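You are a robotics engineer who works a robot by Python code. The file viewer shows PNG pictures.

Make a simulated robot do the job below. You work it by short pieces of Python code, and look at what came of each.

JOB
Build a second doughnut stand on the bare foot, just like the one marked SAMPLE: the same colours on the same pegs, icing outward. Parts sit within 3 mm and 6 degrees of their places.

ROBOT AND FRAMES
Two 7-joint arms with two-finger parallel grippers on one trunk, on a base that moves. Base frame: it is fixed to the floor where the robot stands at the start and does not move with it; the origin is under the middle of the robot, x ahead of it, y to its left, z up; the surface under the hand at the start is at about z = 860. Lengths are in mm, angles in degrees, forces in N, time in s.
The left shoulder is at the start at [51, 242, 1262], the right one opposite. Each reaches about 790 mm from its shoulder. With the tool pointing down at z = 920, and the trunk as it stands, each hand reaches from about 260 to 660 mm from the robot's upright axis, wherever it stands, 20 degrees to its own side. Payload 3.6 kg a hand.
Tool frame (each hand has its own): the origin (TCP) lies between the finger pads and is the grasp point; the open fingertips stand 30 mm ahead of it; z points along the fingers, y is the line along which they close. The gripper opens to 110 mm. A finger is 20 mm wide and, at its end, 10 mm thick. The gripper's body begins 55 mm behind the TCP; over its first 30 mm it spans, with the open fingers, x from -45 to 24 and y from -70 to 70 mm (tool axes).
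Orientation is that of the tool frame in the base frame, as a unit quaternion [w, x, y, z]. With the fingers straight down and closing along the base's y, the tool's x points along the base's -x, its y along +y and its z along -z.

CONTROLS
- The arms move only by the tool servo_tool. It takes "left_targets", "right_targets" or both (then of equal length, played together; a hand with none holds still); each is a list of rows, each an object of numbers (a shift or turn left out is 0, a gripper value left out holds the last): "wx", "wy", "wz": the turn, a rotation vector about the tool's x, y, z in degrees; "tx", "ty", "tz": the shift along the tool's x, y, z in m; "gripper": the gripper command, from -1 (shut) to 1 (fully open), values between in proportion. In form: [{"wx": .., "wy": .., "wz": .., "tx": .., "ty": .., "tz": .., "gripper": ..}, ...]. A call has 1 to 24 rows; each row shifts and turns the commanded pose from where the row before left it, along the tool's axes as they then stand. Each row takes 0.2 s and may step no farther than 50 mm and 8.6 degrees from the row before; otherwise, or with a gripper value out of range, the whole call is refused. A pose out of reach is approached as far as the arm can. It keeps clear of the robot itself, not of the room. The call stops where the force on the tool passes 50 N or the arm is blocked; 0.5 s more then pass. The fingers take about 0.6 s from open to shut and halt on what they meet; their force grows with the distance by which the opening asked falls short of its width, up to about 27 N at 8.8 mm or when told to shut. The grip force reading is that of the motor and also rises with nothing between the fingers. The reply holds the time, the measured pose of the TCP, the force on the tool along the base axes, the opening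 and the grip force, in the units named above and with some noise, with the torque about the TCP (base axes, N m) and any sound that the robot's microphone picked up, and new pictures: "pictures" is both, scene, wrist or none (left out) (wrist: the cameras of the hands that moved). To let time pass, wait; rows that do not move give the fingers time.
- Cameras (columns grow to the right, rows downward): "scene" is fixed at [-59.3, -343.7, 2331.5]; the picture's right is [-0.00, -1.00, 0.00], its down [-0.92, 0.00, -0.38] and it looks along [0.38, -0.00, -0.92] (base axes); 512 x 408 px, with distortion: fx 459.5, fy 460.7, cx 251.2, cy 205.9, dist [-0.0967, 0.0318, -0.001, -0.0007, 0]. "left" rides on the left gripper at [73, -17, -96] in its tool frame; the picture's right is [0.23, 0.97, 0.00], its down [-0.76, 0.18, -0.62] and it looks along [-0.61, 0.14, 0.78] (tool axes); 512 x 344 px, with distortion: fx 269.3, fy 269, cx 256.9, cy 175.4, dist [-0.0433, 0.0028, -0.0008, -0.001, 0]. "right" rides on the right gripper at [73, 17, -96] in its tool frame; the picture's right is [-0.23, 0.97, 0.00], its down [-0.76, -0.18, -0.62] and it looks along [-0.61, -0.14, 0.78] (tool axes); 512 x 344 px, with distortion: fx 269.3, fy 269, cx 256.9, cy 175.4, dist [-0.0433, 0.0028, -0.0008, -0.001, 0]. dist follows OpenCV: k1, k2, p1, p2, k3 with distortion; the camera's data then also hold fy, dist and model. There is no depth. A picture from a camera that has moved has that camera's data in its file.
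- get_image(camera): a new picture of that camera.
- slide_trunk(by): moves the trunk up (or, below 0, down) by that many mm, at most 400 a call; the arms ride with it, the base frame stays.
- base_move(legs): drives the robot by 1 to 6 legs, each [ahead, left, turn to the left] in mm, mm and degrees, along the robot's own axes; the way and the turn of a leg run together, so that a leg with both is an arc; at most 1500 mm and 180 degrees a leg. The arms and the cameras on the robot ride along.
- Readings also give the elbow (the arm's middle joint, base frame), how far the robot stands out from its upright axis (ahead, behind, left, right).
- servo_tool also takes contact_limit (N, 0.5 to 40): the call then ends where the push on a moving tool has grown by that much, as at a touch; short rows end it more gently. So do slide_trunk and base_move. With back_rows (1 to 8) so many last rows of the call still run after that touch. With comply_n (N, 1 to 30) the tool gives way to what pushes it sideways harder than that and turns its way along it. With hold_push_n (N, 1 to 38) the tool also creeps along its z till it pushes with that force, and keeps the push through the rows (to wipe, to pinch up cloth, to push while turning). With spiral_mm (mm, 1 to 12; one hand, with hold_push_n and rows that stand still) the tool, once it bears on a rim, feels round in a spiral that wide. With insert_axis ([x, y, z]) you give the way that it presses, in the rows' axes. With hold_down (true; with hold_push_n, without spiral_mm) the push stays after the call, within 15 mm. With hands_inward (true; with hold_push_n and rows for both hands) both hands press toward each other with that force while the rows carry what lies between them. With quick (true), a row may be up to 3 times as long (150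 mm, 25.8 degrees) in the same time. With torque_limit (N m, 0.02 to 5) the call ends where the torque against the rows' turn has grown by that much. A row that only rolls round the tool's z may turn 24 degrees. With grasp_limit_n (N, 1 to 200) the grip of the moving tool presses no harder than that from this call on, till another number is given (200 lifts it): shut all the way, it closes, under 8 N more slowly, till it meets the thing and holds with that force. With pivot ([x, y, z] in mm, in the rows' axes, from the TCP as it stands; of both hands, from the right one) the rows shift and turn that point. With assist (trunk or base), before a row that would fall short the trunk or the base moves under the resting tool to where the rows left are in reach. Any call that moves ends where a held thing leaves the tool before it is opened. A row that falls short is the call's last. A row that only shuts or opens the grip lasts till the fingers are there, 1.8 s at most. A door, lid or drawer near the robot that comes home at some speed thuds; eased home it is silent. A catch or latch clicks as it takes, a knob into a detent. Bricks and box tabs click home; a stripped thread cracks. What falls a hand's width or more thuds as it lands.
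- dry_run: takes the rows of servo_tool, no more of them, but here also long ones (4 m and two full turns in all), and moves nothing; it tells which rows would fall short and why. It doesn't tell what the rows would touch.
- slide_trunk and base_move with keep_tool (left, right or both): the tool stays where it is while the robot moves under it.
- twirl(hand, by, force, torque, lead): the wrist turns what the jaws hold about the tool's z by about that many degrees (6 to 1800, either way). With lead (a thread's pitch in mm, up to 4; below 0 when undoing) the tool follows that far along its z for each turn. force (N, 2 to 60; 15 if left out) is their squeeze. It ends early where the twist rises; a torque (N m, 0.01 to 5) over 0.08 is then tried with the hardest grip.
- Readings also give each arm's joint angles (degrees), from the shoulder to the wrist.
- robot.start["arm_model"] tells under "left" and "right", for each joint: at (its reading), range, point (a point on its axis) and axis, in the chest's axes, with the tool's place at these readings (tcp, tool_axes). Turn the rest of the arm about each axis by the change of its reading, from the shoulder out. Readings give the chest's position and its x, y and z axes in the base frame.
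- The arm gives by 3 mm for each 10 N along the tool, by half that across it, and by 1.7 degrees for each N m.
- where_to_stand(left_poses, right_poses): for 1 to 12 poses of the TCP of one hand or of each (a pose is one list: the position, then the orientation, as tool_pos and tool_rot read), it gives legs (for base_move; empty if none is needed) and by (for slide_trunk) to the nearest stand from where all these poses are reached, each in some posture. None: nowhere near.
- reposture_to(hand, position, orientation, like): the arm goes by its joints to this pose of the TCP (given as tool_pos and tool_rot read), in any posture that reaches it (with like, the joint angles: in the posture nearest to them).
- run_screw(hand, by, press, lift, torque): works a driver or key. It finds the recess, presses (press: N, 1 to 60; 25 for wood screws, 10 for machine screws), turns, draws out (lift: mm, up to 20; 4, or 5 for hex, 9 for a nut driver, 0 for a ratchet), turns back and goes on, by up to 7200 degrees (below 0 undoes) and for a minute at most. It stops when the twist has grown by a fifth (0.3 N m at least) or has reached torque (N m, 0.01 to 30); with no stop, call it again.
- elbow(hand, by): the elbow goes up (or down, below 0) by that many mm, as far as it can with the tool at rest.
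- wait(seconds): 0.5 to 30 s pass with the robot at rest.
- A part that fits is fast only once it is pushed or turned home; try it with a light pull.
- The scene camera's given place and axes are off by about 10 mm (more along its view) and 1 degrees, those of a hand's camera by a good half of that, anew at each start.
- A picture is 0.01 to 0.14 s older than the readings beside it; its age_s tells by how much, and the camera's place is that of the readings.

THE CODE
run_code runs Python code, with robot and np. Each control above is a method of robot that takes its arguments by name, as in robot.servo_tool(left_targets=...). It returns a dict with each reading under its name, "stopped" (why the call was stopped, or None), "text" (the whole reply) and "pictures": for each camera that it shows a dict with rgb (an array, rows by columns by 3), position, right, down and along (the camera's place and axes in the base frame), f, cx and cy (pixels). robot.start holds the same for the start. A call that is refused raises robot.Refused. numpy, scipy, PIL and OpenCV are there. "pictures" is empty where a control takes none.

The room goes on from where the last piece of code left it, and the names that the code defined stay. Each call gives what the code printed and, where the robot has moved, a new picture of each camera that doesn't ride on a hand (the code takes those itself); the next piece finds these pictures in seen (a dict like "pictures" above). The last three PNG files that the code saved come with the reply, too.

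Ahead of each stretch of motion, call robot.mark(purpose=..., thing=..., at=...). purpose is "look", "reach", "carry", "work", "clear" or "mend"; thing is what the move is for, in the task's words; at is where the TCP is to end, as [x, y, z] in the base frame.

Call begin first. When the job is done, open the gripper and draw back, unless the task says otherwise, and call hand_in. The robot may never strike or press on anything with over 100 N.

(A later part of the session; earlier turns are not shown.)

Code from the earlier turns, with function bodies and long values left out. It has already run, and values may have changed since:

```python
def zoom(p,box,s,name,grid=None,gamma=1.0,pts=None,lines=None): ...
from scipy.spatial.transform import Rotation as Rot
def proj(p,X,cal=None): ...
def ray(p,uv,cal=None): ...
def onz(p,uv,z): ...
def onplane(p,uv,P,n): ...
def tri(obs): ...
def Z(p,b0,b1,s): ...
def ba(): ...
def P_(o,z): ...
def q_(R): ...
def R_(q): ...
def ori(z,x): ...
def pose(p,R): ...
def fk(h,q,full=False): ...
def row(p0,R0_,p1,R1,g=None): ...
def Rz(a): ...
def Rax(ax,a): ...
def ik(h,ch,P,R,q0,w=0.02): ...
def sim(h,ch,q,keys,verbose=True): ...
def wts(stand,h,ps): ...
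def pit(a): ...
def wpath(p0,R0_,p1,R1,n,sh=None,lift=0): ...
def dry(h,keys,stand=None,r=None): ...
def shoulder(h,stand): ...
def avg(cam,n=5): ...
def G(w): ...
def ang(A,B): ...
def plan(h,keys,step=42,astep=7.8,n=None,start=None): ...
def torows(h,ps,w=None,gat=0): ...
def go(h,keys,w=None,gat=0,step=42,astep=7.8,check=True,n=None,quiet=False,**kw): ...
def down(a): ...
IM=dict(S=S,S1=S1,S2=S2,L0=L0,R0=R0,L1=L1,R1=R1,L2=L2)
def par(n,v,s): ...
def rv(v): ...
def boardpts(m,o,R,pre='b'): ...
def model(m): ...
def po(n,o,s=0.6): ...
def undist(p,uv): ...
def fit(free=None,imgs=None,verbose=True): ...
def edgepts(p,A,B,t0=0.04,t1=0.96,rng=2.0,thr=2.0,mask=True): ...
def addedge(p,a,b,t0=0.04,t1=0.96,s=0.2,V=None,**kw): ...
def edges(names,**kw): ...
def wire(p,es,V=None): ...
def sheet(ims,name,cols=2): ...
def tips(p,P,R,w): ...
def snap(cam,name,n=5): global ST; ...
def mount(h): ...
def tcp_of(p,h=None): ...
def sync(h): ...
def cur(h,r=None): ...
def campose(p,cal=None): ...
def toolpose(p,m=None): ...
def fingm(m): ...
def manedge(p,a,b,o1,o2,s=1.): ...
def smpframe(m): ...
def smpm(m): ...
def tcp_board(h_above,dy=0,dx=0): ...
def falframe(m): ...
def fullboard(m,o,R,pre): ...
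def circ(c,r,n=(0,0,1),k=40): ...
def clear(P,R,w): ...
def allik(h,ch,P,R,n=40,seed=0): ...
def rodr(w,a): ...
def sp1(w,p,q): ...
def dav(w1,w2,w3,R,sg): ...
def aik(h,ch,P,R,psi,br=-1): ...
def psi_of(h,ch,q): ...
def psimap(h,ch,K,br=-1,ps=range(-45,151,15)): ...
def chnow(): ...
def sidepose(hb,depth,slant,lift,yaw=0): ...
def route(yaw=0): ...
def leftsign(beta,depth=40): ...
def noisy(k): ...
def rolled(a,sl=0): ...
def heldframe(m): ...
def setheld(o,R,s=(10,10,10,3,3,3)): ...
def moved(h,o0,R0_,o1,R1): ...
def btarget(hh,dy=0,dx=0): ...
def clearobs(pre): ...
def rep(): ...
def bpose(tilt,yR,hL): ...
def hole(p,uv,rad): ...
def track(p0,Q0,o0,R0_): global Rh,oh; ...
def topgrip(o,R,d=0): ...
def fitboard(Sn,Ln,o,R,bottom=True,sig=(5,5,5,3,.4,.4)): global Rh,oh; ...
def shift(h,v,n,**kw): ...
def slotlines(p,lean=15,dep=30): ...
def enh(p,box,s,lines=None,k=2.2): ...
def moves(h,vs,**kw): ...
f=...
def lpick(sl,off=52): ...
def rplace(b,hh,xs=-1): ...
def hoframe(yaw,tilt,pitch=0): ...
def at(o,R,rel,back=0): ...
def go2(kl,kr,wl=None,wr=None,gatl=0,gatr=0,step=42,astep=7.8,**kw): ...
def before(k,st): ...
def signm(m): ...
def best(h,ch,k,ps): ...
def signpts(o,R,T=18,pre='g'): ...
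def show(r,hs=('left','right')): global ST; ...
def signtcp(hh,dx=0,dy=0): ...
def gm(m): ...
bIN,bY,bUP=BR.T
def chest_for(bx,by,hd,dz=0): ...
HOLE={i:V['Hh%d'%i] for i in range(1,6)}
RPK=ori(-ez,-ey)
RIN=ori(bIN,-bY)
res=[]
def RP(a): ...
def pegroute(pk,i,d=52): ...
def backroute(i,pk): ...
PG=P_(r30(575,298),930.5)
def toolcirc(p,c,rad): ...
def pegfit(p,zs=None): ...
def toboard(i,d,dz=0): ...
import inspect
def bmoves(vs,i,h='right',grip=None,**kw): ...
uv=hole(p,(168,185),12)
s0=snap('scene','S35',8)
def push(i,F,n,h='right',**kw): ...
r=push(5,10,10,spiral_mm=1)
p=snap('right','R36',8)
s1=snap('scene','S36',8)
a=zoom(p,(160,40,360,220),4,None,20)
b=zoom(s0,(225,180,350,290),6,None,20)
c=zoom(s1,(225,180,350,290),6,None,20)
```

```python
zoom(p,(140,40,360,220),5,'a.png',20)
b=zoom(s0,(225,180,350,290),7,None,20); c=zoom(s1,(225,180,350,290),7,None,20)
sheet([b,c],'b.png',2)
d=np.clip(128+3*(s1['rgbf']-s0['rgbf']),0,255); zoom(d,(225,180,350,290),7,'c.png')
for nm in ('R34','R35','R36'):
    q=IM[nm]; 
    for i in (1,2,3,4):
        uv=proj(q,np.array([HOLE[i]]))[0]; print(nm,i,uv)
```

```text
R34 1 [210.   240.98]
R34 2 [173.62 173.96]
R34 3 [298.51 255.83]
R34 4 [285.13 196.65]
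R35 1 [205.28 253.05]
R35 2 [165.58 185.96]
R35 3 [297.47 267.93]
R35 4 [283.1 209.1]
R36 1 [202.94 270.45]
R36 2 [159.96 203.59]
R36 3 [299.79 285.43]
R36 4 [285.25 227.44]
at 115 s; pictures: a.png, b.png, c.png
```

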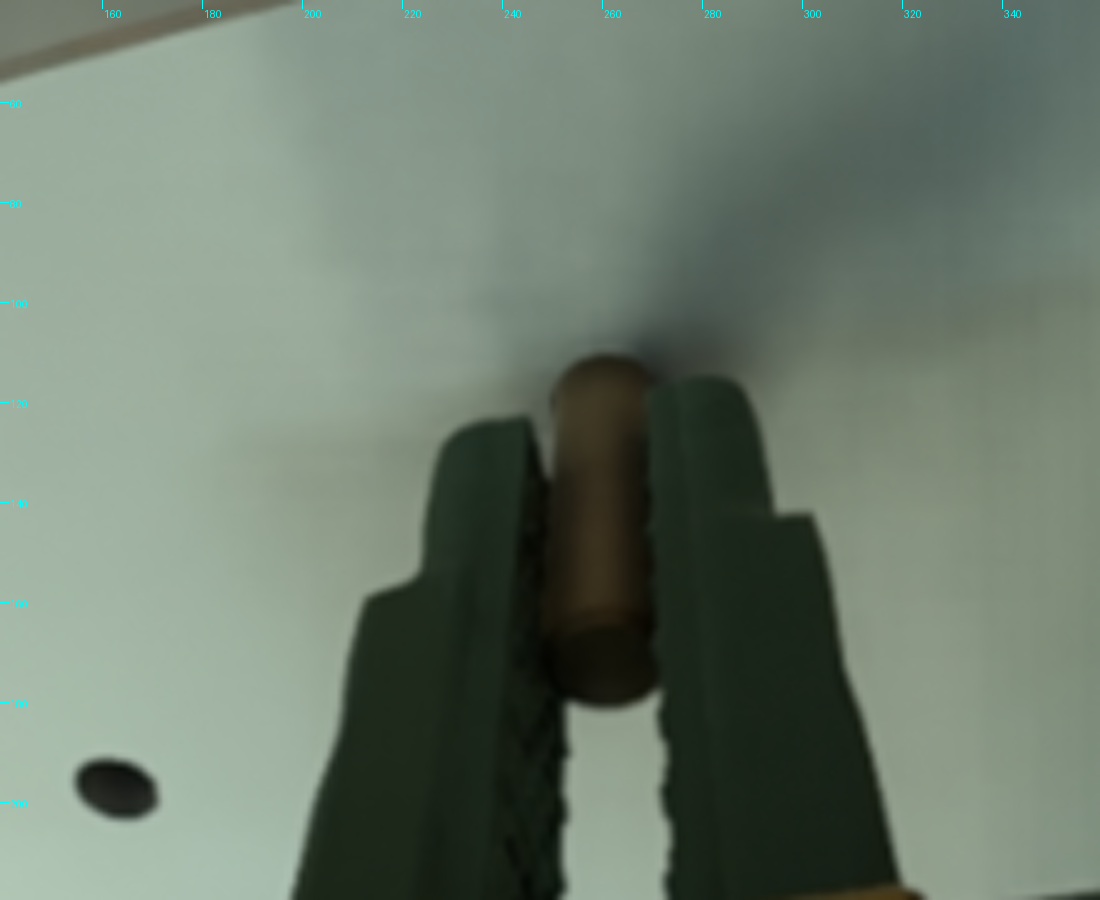

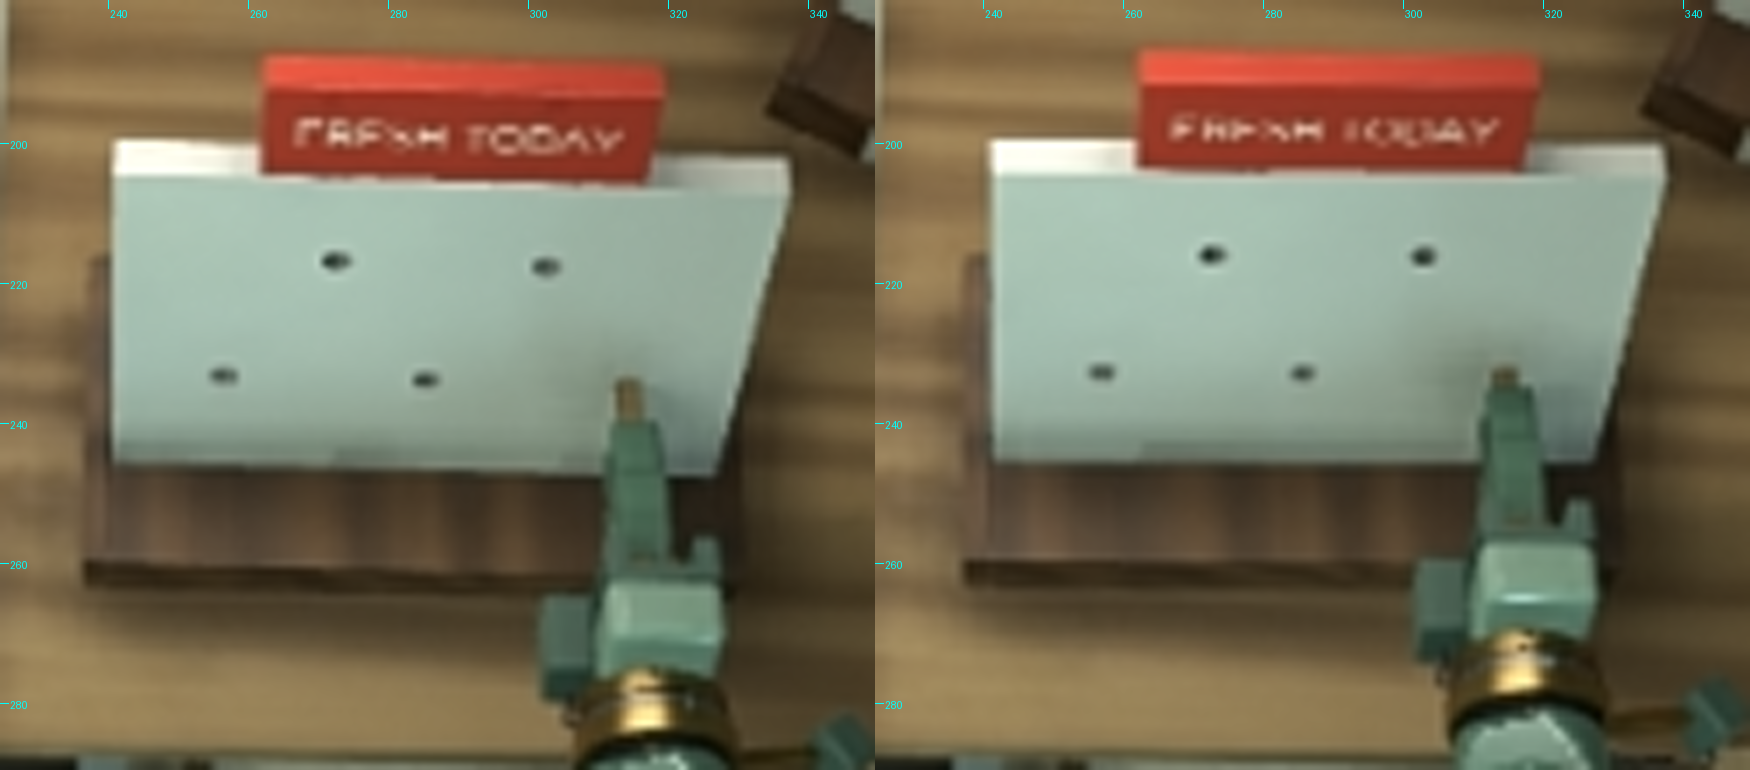

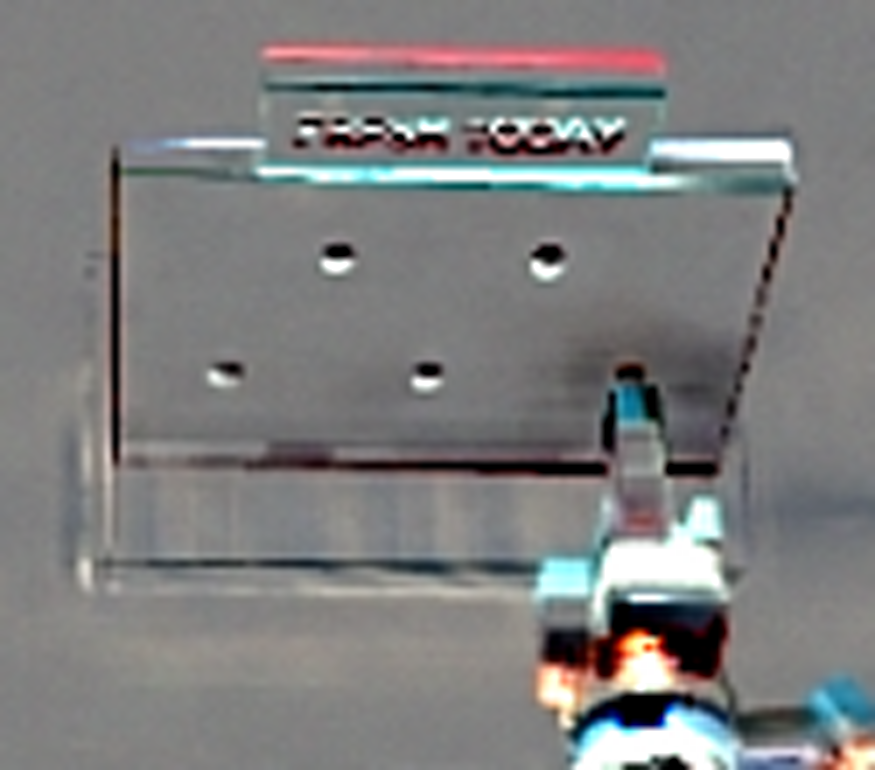

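```python
from scipy.optimize import least_squares
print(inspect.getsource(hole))
HOLE0={k:np.array(v,float) for k,v in HOLE.items()}; B0=np.array([bIN,bY,bUP]); C0=np.mean(list(HOLE0.values()),0)
def Hpose(x,i): return Rz(x[2])@(HOLE0[i]-C0)+C0+[x[0],x[1],0]
def holeobs(q,ids,x=(0,0,0),rad=None):
    o={}
    for i in ids:
        uv=proj(q,np.array([Hpose(x,i)]))[0]
        r_=rad or (4 if q['cam']=='scene' else 15)
        u,rr=hole(q,uv,r_); u,rr=hole(q,u,r_); o[i]=u; print(q['name'],i,u,round(float(rr),1),'res',u-uv)
    return o
oS0=holeobs(s0,(1,2,3,4)); oS1=holeobs(s1,(1,2,3,4),(3,0,1.1))
oR0=holeobs(IM['R35'],(2,)); oR1=holeobs(IM['R36'],(2,),(3,0,1.1))
zoom(IM['R36'],None,3,'a.png',50)
def res(x):
    e=[]
    for i in (1,2,3,4): e+=list(((proj(s1,np.array([Hpose(x,i)]))[0]-proj(s0,np.array([HOLE0[i]]))[0])-(oS1[i]-oS0[i]))/0.12)
    e+=list((proj(IM['R36'],np.array([Hpose(x,2)]))[0]-oR1[2])/1.5)
    return e
f=least_squares(res,[3,0,1]); print(f.x,f.fun)
q=IM['R36']
zoom(q,(240,95,285,140),20,'b.png',5,0.7,lines=[toolcirc(q,[0,0,d],6.3) for d in (44,47,50)])
```

```text
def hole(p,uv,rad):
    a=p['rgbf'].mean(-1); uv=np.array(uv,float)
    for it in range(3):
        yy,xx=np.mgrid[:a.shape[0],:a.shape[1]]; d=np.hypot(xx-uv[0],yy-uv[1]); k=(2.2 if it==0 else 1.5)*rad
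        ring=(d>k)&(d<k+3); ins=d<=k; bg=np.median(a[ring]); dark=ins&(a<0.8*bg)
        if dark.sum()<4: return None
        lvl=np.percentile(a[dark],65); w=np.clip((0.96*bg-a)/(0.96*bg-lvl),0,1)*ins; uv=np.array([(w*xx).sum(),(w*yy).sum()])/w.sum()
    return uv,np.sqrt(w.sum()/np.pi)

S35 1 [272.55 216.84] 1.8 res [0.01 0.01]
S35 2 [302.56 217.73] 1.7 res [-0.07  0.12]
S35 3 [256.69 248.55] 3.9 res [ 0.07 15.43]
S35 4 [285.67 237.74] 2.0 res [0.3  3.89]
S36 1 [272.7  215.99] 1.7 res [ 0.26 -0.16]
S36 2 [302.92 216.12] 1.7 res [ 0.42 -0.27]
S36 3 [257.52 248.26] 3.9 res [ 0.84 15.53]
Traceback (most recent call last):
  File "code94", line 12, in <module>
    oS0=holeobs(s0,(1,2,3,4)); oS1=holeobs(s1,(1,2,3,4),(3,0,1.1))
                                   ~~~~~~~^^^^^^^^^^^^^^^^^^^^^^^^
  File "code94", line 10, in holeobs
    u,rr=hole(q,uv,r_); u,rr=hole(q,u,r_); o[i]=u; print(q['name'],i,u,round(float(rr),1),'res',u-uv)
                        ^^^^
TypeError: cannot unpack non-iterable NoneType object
at 115 s; pictures: none, as the robot has not moved
```

```python
def holeobs(q,ids,x=(0,0,0),rad=None):
    o={}
    for i in ids:
        uv=proj(q,np.array([Hpose(x,i)]))[0]
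        r_=rad or (2 if q['cam']=='scene' else 8)
        h_=hole(q,uv,r_)
        if h_ is None: print(q['name'],i,'none'); continue
        u,rr=h_; o[i]=u; print(q['name'],i,u,round(float(rr),1),'res',u-uv)
    return o
oS0=holeobs(s0,(1,2,3,4)); oS1=holeobs(s1,(1,2,3,4),(3,0,1.1))
oR0=holeobs(IM['R35'],(2,)); oR1=holeobs(IM['R36'],(2,),(3,0,1.1))
zoom(IM['R36'],None,3,'a.png',50)
def res(x):
    e=[]
    for i in (1,2,3,4):
        if i in oS0 and i in oS1: e+=list(((proj(s1,np.array([Hpose(x,i)]))[0]-proj(s0,np.array([HOLE0[i]]))[0])-(oS1[i]-oS0[i]))/0.12)
    e+=list((proj(IM['R36'],np.array([Hpose(x,2)]))[0]-oR1[2])/1.5)
    return e
f=least_squares(res,[3,0,1]); print(f.x,f.fun)
q=IM['R36']
zoom(q,(240,95,285,140),20,'b.png',5,0.7,lines=[toolcirc(q,[0,0,d],6.3) for d in (44,47,50)])
```

```text
S35 1 [272.56 216.84] 1.8 res [0.02 0.02]
S35 2 [302.57 217.73] 1.7 res [-0.07  0.12]
S35 3 [256.52 233.28] 1.7 res [-0.1   0.17]
S35 4 [285.44 233.82] 1.6 res [ 0.07 -0.03]
S36 1 [272.7  215.99] 1.7 res [ 0.26 -0.16]
S36 2 [302.92 216.12] 1.7 res [ 0.43 -0.27]
S36 3 [256.96 232.74] 1.6 res [0.28 0.01]
S36 4 [285.66 232.89] 1.6 res [ 0.25 -0.05]
R35 2 [167.51 184.93] 6.8 res [ 1.93 -1.02]
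R36 2 [162.86 197.26] 7.1 res [ 2.55 -3.36]
[ 3.73 -1.03  1.31] [ 0.65  0.08 -1.54  0.98 -0.36  0.31  1.25 -1.65 -2.06  1.12]
at 115 s; pictures: a.png, b.png
```

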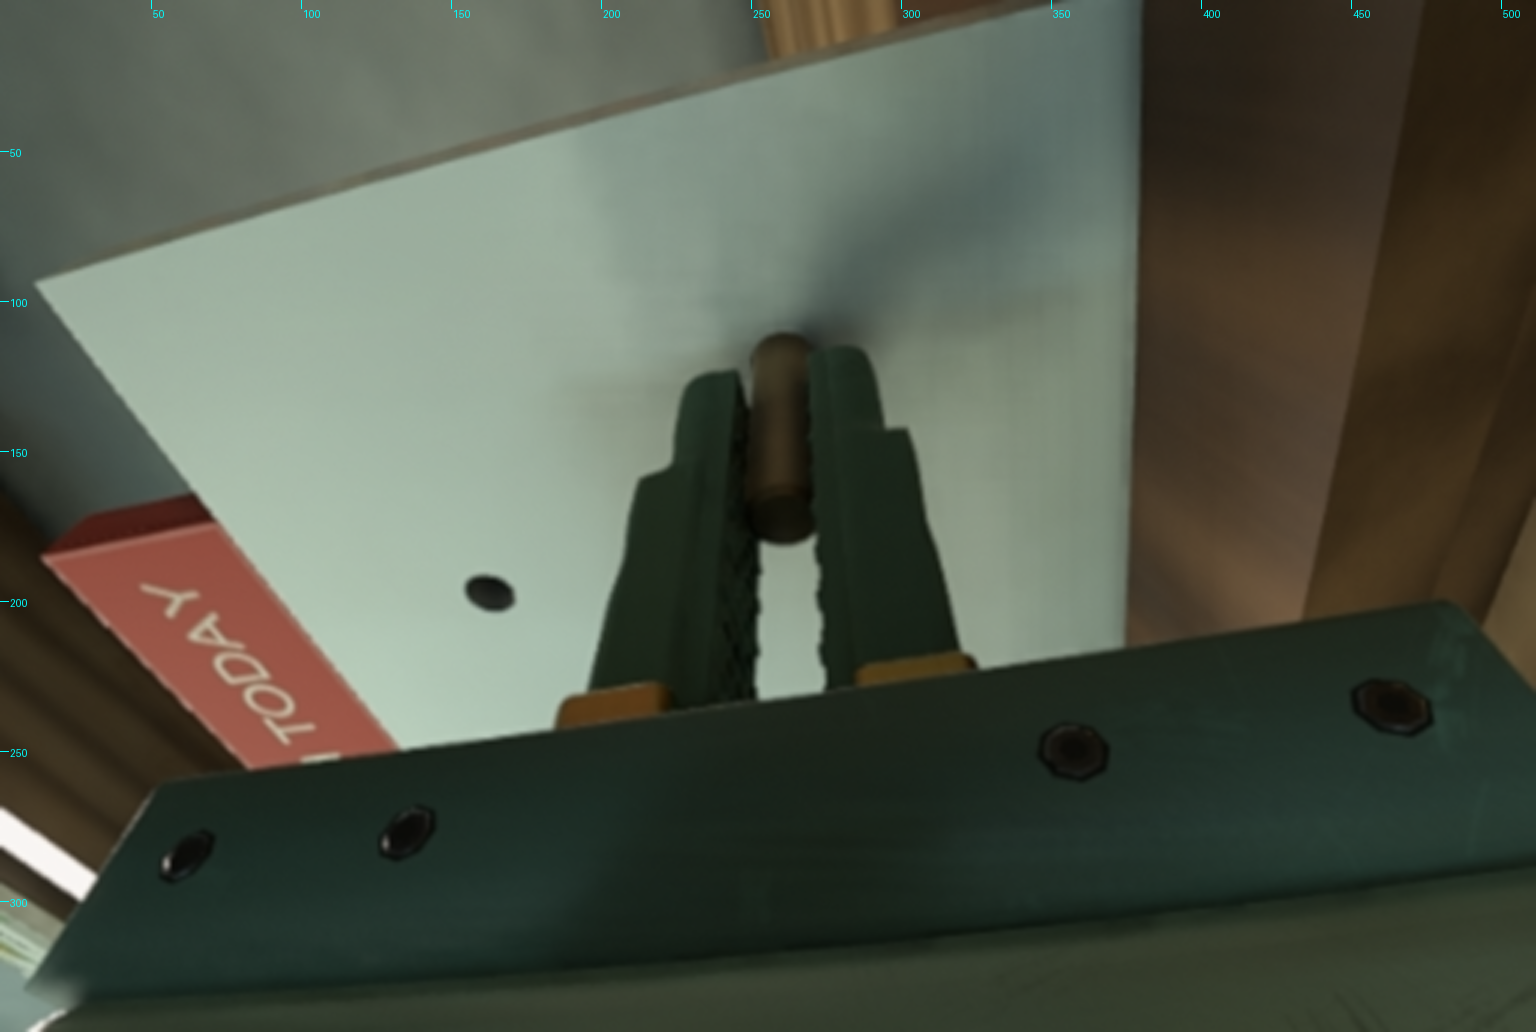

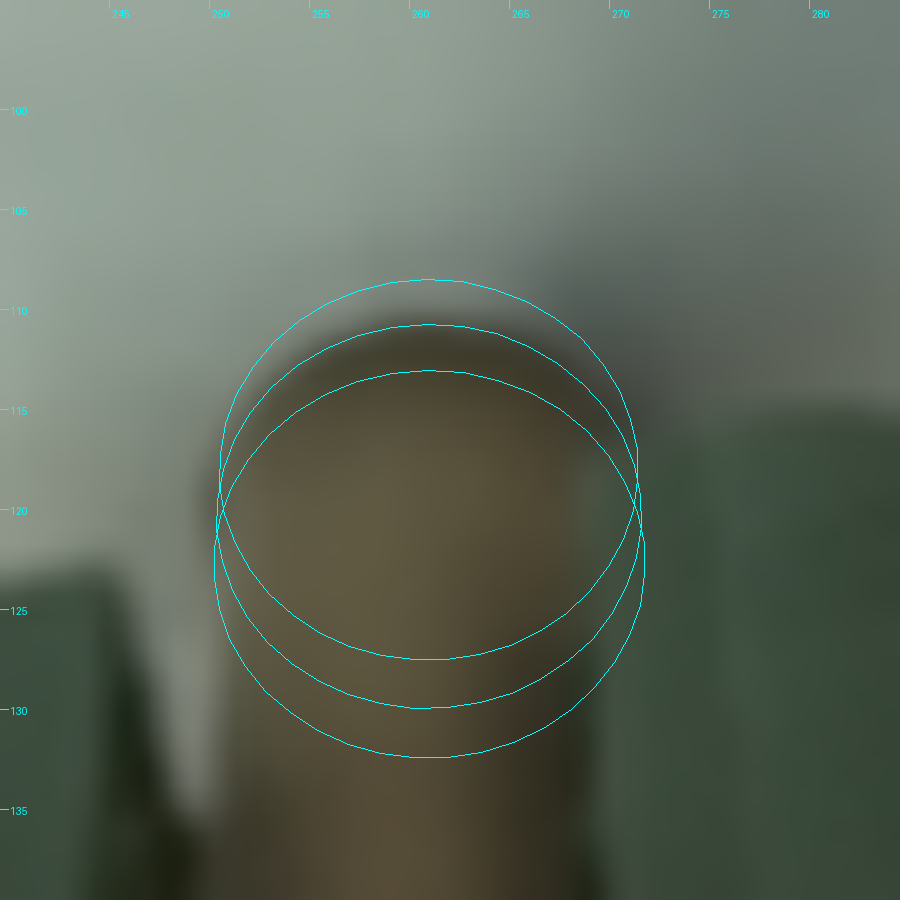

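```python
RIN0=RIN.copy()
def setboard(x):
    global bIN,bY,bUP,RIN,XB
    XB=np.array(x,float)
    for i in HOLE0: HOLE[i]=Hpose(x,i)
    bIN,bY,bUP=[Rz(x[2])@v for v in B0]; RIN=Rz(x[2])@RIN0
setboard(f.x); print(HOLE,bIN)
r=bmoves([(-1.5,0,0)]*3+[(0,0,0)]*2,5,contact_limit=7)
print(r.get('right_mean force'))
p=snap('right','R37',8)
zoom(p,(240,95,285,140),20,'b.png',5,0.7,lines=[toolcirc(p,[0,0,d],6.3) for d in (47,50)])
```

```text
{1: array([ 454.76, -431.46, 1050.46]), 2: array([ 454.87, -521.21, 1050.56]), 3: array([ 430.92, -386.7 ,  968.78]), 4: array([ 431.04, -476.46,  968.89]), 5: array([ 431.15, -566.21,  968.99])} [ 0.96  0.   -0.28]
stopped: None t 116.7
right [ 383.62 -564.82  981.81] F [0.2, 0.0, 0.6] T [0.02, 0.0, 0.04] w 11.0 27.1 q [155.2, 127.1, -132.9, 72.6, 137.0, -46.4, -150.7] el [-7.3, -357.9, 1057.0]
  moved [-3.01  0.01  1.06] F [ 0.02 -0.    0.63] at [-49.21   1.43  -0.98]
[0.21, 0.28, 0.05]
at 117 s; pictures: scene, b.png
```

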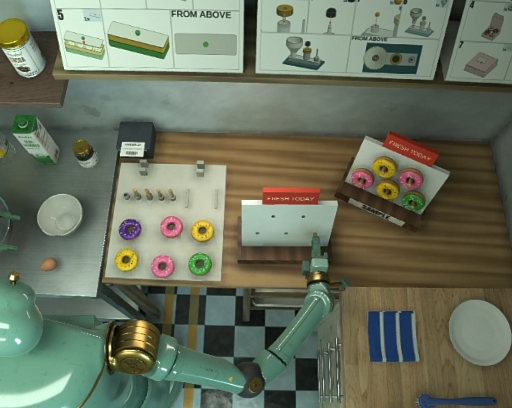

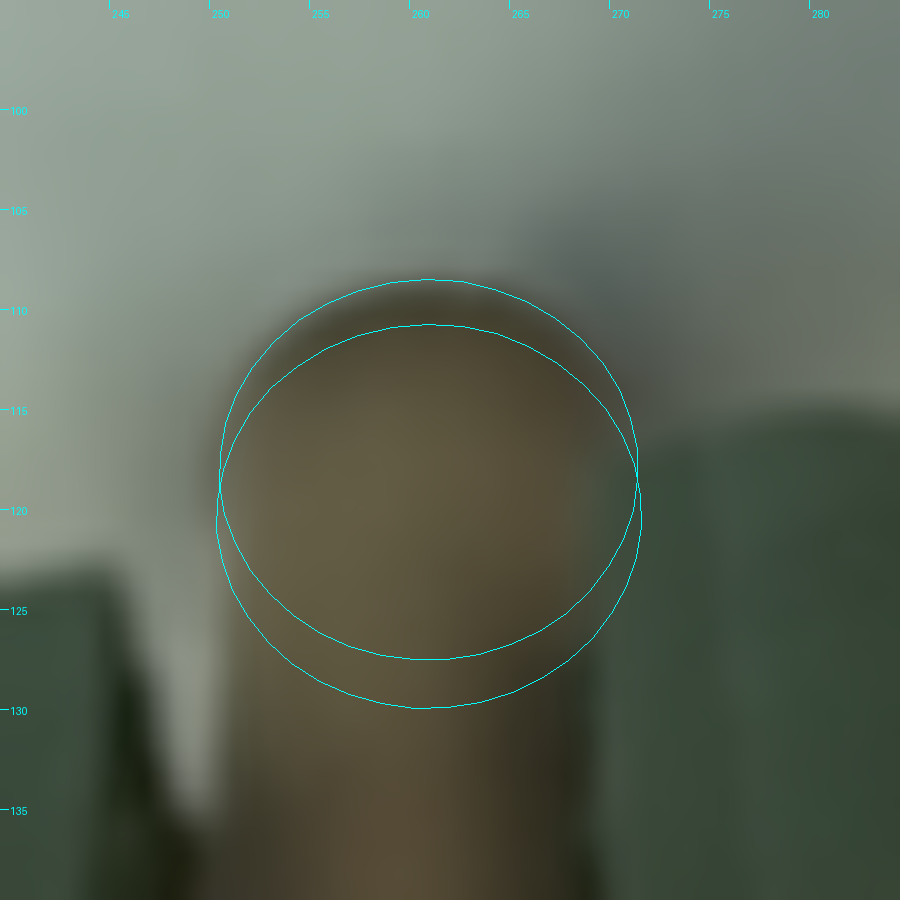

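```python
r=bmoves([(2,0,0),(1.5,0,0),(1,0,0),(1,0,0)],5,contact_limit=3)
p=snap('right','R38',8)
zoom(p,(240,95,285,140),20,'b.png',5,0.7,lines=[toolcirc(p,[0,0,d],6.3) for d in (47,50)])
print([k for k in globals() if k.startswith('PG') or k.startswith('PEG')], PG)
```

```text
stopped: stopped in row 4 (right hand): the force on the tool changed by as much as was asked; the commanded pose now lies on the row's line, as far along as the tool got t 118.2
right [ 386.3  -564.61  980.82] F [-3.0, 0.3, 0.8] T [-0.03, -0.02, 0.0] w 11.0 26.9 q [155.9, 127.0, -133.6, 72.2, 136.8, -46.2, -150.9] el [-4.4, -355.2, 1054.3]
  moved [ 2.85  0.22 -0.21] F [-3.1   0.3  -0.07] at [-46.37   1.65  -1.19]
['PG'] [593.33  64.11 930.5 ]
at 118 s; pictures: scene, b.png
```

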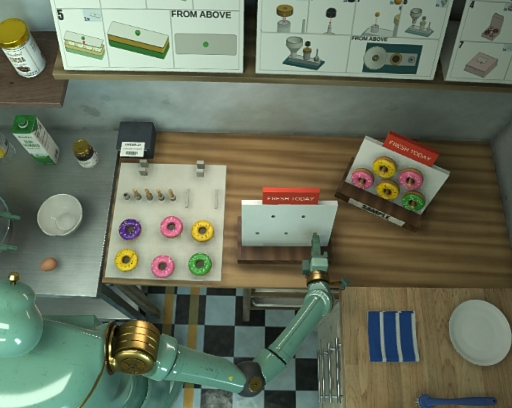

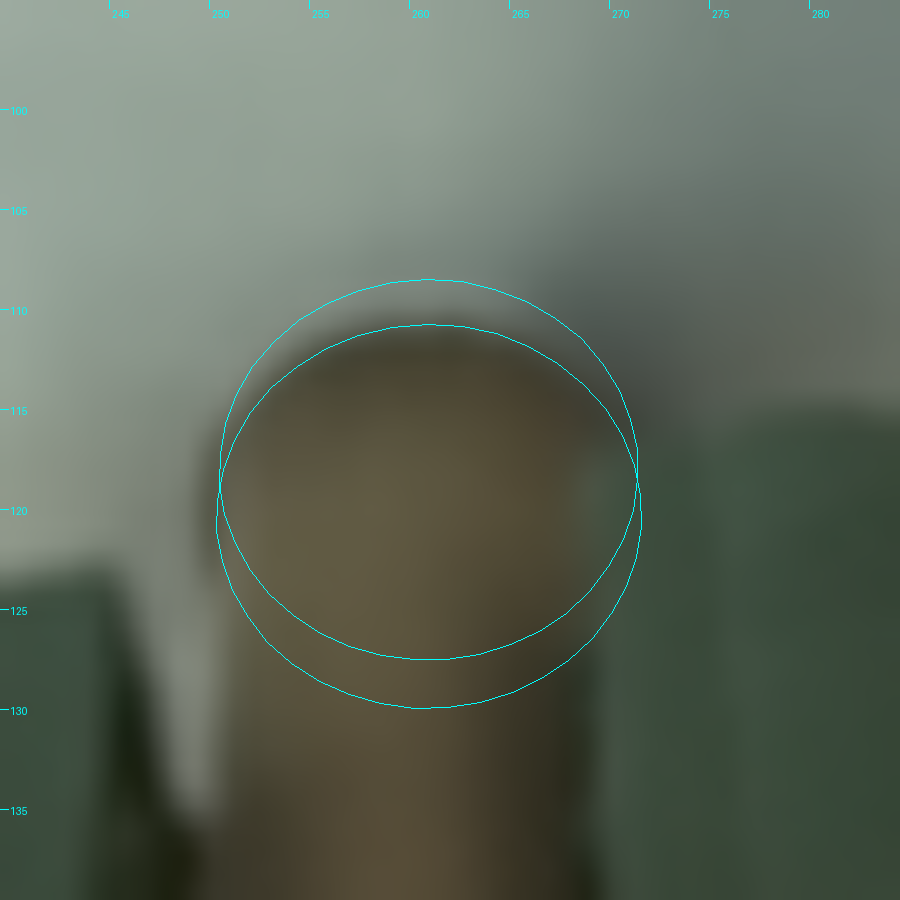

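```python
def release(i,w,d,h='right'):
    p,R=cur(h); robot.mark(purpose='clear',thing=THING,at=[float(v) for v in p-R[:,2]*d])
    rows=[dict(gripper=G(w)),dict(tz=-0.4*d/1000),dict(tz=-0.6*d/1000)]
    r=robot.servo_tool(**{h+'_targets':rows}); show(r,(h,)); return r
THING='peg'
r=release(5,36,54)
p=snap('right','R39',8)
def pegl(p,i,L=47): return [proj(p,circ(HOLE[i],6,bIN)),proj(p,circ(HOLE[i]-L*bIN,6,bIN))]
zoom(p,(150,40,350,220),5,'a.png',20,0.8,lines=pegl(p,5)); holeobs(p,(1,2,3,4),XB)
```

```text
stopped: None t 119.5
right [ 334.83 -561.92  995.65] F [0.4, -0.5, -0.2] T [-0.02, -0.01, 0.01] w 36.1 0.1 q [146.0, 132.1, -122.8, 79.5, 137.3, -49.9, -147.7] el [-45.5, -344.8, 1056.6]
R39 1 [212.15 225.98] 8.1 res [0.85 1.82]
R39 2 [181.8  157.62] 7.3 res [3.88 0.99]
R39 3 none
R39 4 [282.5  178.06] 5.9 res [ 1.47 -1.25]
at 120 s; pictures: scene, a.png
```

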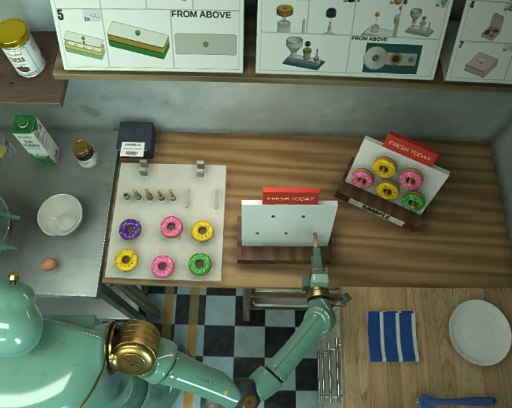

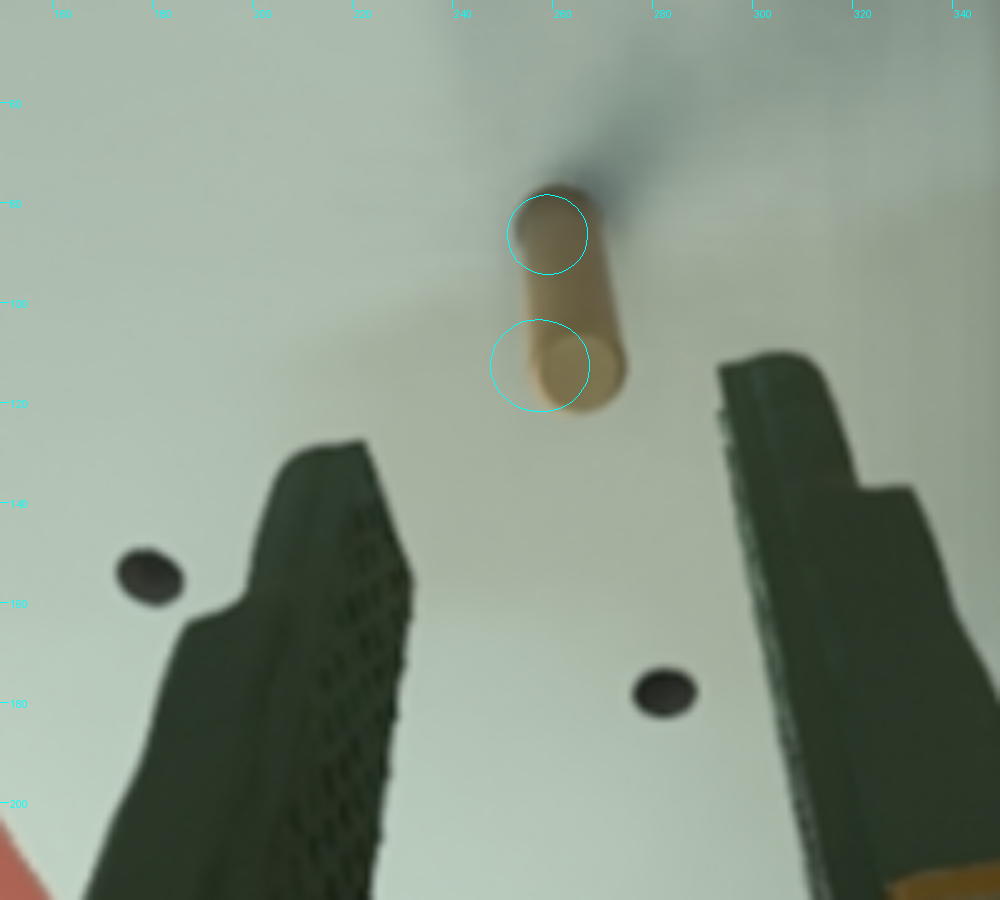

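```python
def reachpeg(i,PG,name):
    robot.mark(purpose='reach',thing='peg',at=[float(v) for v in PG])
    H=HOLE[i]
    keys=[([350,min(-330,H[1]+110),max(1020,H[2]+25)],RP(45)),([470,-200,1030],RP(12)),(PG+[-4,-2,62],RPK),(PG,RPK)]
    r=go('right',keys,w=36)
    p=snap('right',name,8)
    zoom(p,(221,100,301,200),10,'a.png',10,0.8,lines=[toolcirc(p,[0,0,0],6)])
    return p
PG=np.array([592.7,24.1,930.5])
print([ (np.round(a),round(ang(b,RPK))) for a,b in plan('right',[([350,-456,1020],RP(45)),([470,-200,1030],RP(12)),(PG+[-4,-2,62],RPK),(PG,RPK)])])
p=reachpeg(5,PG,'R40')
```

```text
[(array([ 335., -548., 1000.]), 70), (array([ 338., -525., 1007.]), 63), (array([ 342., -500., 1013.]), 56), (array([ 347., -473., 1018.]), 49), (array([ 353., -445., 1021.]), 43), (array([ 362., -414., 1023.]), 39), (array([ 376., -381., 1025.]), 35), (array([ 393., -346., 1027.]), 30), (array([ 411., -311., 1028.]), 26), (array([ 430., -275., 1029.]), 21), (array([ 449., -239., 1030.]), 17), (array([ 467., -205., 1030.]), 13), (array([ 486., -169., 1029.]), 11), (array([ 507., -128., 1027.]), 9), (array([ 529.,  -85., 1024.]), 7), (array([ 550.,  -45., 1018.]), 5), (array([ 568.,  -11., 1011.]), 3), (array([ 582.,   13., 1002.]), 2), (array([589.,  22., 992.]), 0), (array([592.,  24., 958.]), 0), (array([593.,  24., 930.]), 0)]
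stopped: None t 124.4
right [589.83  22.36 930.07] F [0.3, 0.5, -0.3] T [-0.02, 0.02, -0.01] w 36.1 0.1 q [85.7, 18.0, -86.3, 59.1, 112.5, -101.9, -14.3] el [362.6, -155.0, 1155.4]
  rows 21 miss [-2.87 -1.74 -0.43] 0.34 []
at 124 s; pictures: scene, a.png
```

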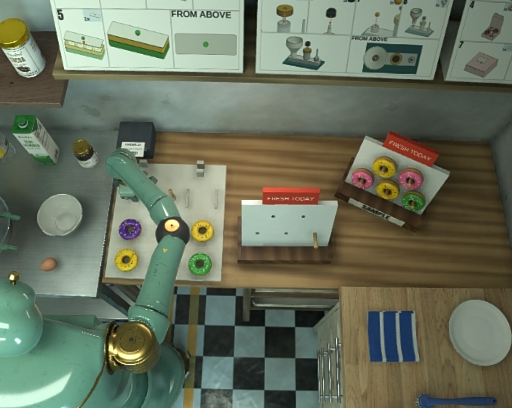

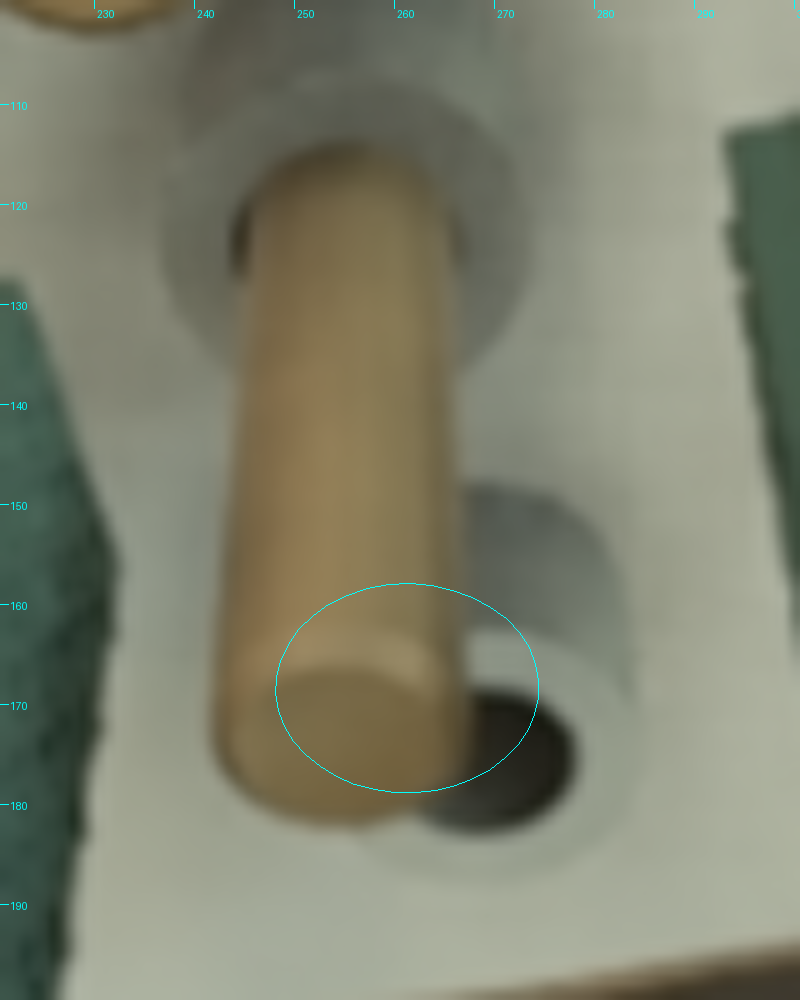

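```python
def grabpeg(p,top,rim,name):
    P,R=toolpose(p); z=Z(p,221,100,10)
    a=R.T@(P_(z(*top),930.5)-P); b=R.T@(P_(z(*rim),884)-P); print('top',a,'rim',b,P_(z(*top),930.5))
    c=0.6*a+0.4*b
    r=robot.servo_tool(right_targets=[dict(tx=float(c[0]/1000),ty=float(c[1]/1000),tz=float(a[2]/1000),gripper=G(24)),dict(gripper=-1)]); show(r,('right',))
    assert 9<r['right_gripper_width']<13
    q=snap('right',name,8)
    zoom(q,(221,100,301,200),10,'a.png',10,0.8,lines=[toolcirc(q,[0,0,0],5),toolcirc(q,[0,0,46],6.3)])
    return q
q=grabpeg(p,(335,745),(350,238),'R41')
```

```text
top [-1.48 -3.73 -1.07] rim [-0.27 -3.35 45.43] [593.22  24.54 930.5 ]
stopped: None t 125.0
right [593.9   23.89 930.18] F [-1.1, -0.7, -0.5] T [0.0, 0.06, -0.01] w 11.3 26.9 q [85.8, 16.8, -86.1, 56.7, 112.6, -102.1, -15.4] el [363.2, -149.4, 1155.4]
at 125 s; pictures: scene, a.png
```

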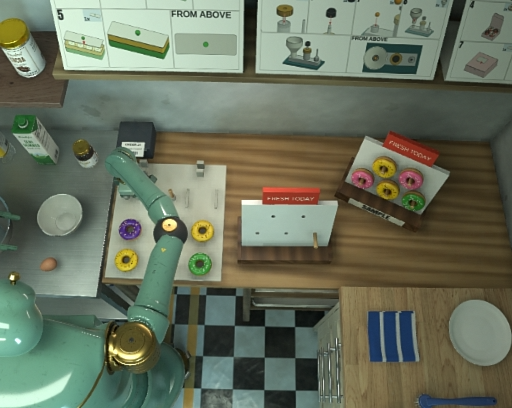

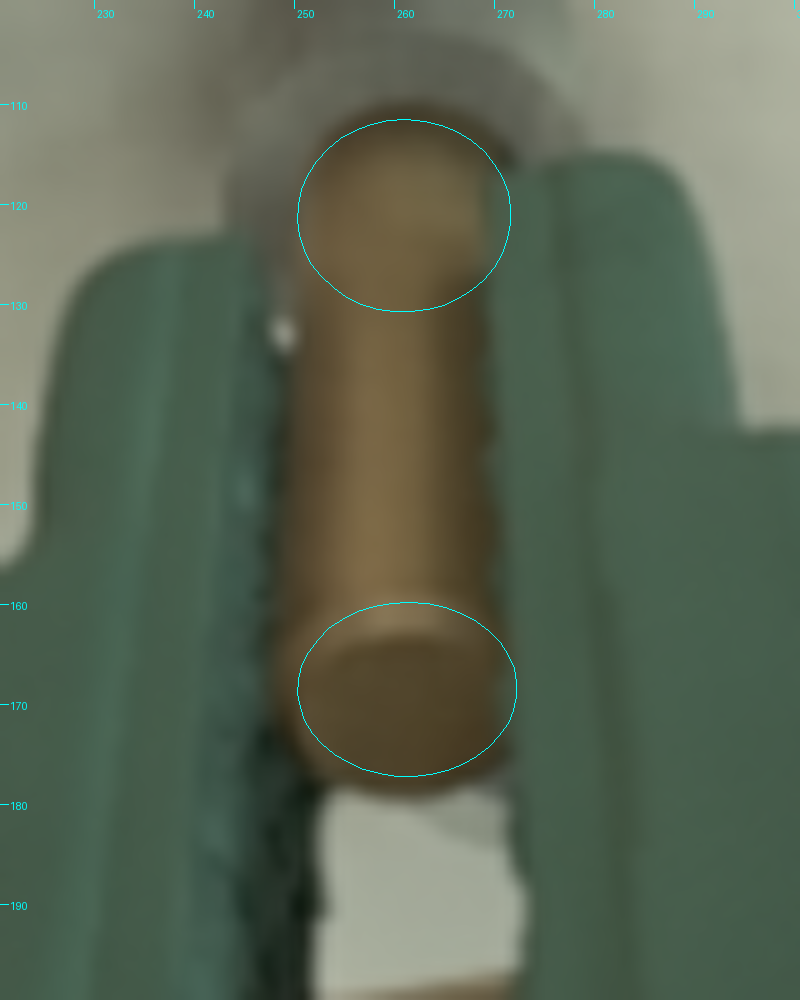

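```python
HC=-1.0*bUP
def carrypeg(i,name):
    robot.mark(purpose='carry',thing='peg',at=[float(v) for v in HOLE[i]-46.5*bIN])
    P,R=cur('right')
    keys=[(P+[0,0,40],R),(P+[0,0,80],RPK)]+toboard(i,72)
    ps=plan('right',keys); print(len(ps))
    if len(ps)>24:
        t=robot.dry_run(right_targets=torows('right',ps[1::2]+[ps[-1]]))['text']; assert 'every row' in t,t
    r=go('right',keys)
    return lookhole(i,name)
def lookhole(i,name):
    p=snap('right',name,12); P,R=toolpose(p); print('at',np.array([bIN,bY,bUP])@(P-HOLE[i]),'ang',np.degrees(Rot.from_matrix(RIN.T@R).as_rotvec()))
    a=zoom(p,(238,82,284,128),18,None,5,0.7)
    b=zoom(p,(238,82,284,128),18,None,5,0.7,lines=[proj(p,circ(HOLE[i],6.5,bIN)),toolcirc(p,[0,0,60],6)])
    c=zoom(p,(230,90,290,185),8,None,5,0.7,lines=[toolcirc(p,[0,0,0],5)])
    sheet([a,b,c],'a.png',3); return p
p=carrypeg(2,'R42')
```

```text
21
stopped: None t 129.7
right [ 384.23 -519.32 1071.5 ] F [0.4, 0.3, 0.6] T [-0.02, -0.01, -0.01] w 11.3 27.0 q [137.3, 124.9, -117.4, 93.1, 125.7, -40.5, -128.3] el [-38.7, -366.3, 1099.3]
  rows 21 miss [-1.23  1.96  1.77] 0.44 []
at [-73.17   1.44  -0.54] ang [ 0.16  0.41 -0.02]
at 130 s; pictures: scene
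```

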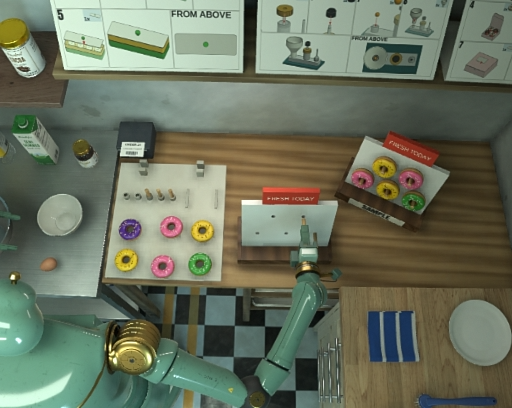

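```python
def lookhole(i,name):
    p=snap('right',name,12); P,R=toolpose(p); print('at',np.array([bIN,bY,bUP])@(P-HOLE[i]),'ang',np.degrees(Rot.from_matrix(RIN.T@R).as_rotvec()))
    a=zoom(p,(238,82,284,128),18,None,5,0.7)
    b=zoom(p,(238,82,284,128),18,None,5,0.7,lines=[proj(p,circ(HOLE[i],6.5,bIN)),toolcirc(p,[0,0,60],6)])
    zoom(p,(230,90,290,185),8,'b.png',5,0.7,lines=[toolcirc(p,[0,0,0],5)])
    sheet([a,b],'a.png',2); return p
p=lookhole(2,'R42')
q=IM['R34']; 
a=zoom(q,(238,82,284,128),18,None,5,0.7)
b=zoom(q,(238,82,284,128),18,None,5,0.7,lines=[proj(q,circ(HOLE0[5],6.5,bIN)),toolcirc(q,[0,0,60],6)])
sheet([a,b],'c.png',2)
```

```text
at [-73.17   1.44  -0.54] ang [ 0.16  0.41 -0.02]
at 130 s; pictures: b.png, a.png, c.png
```

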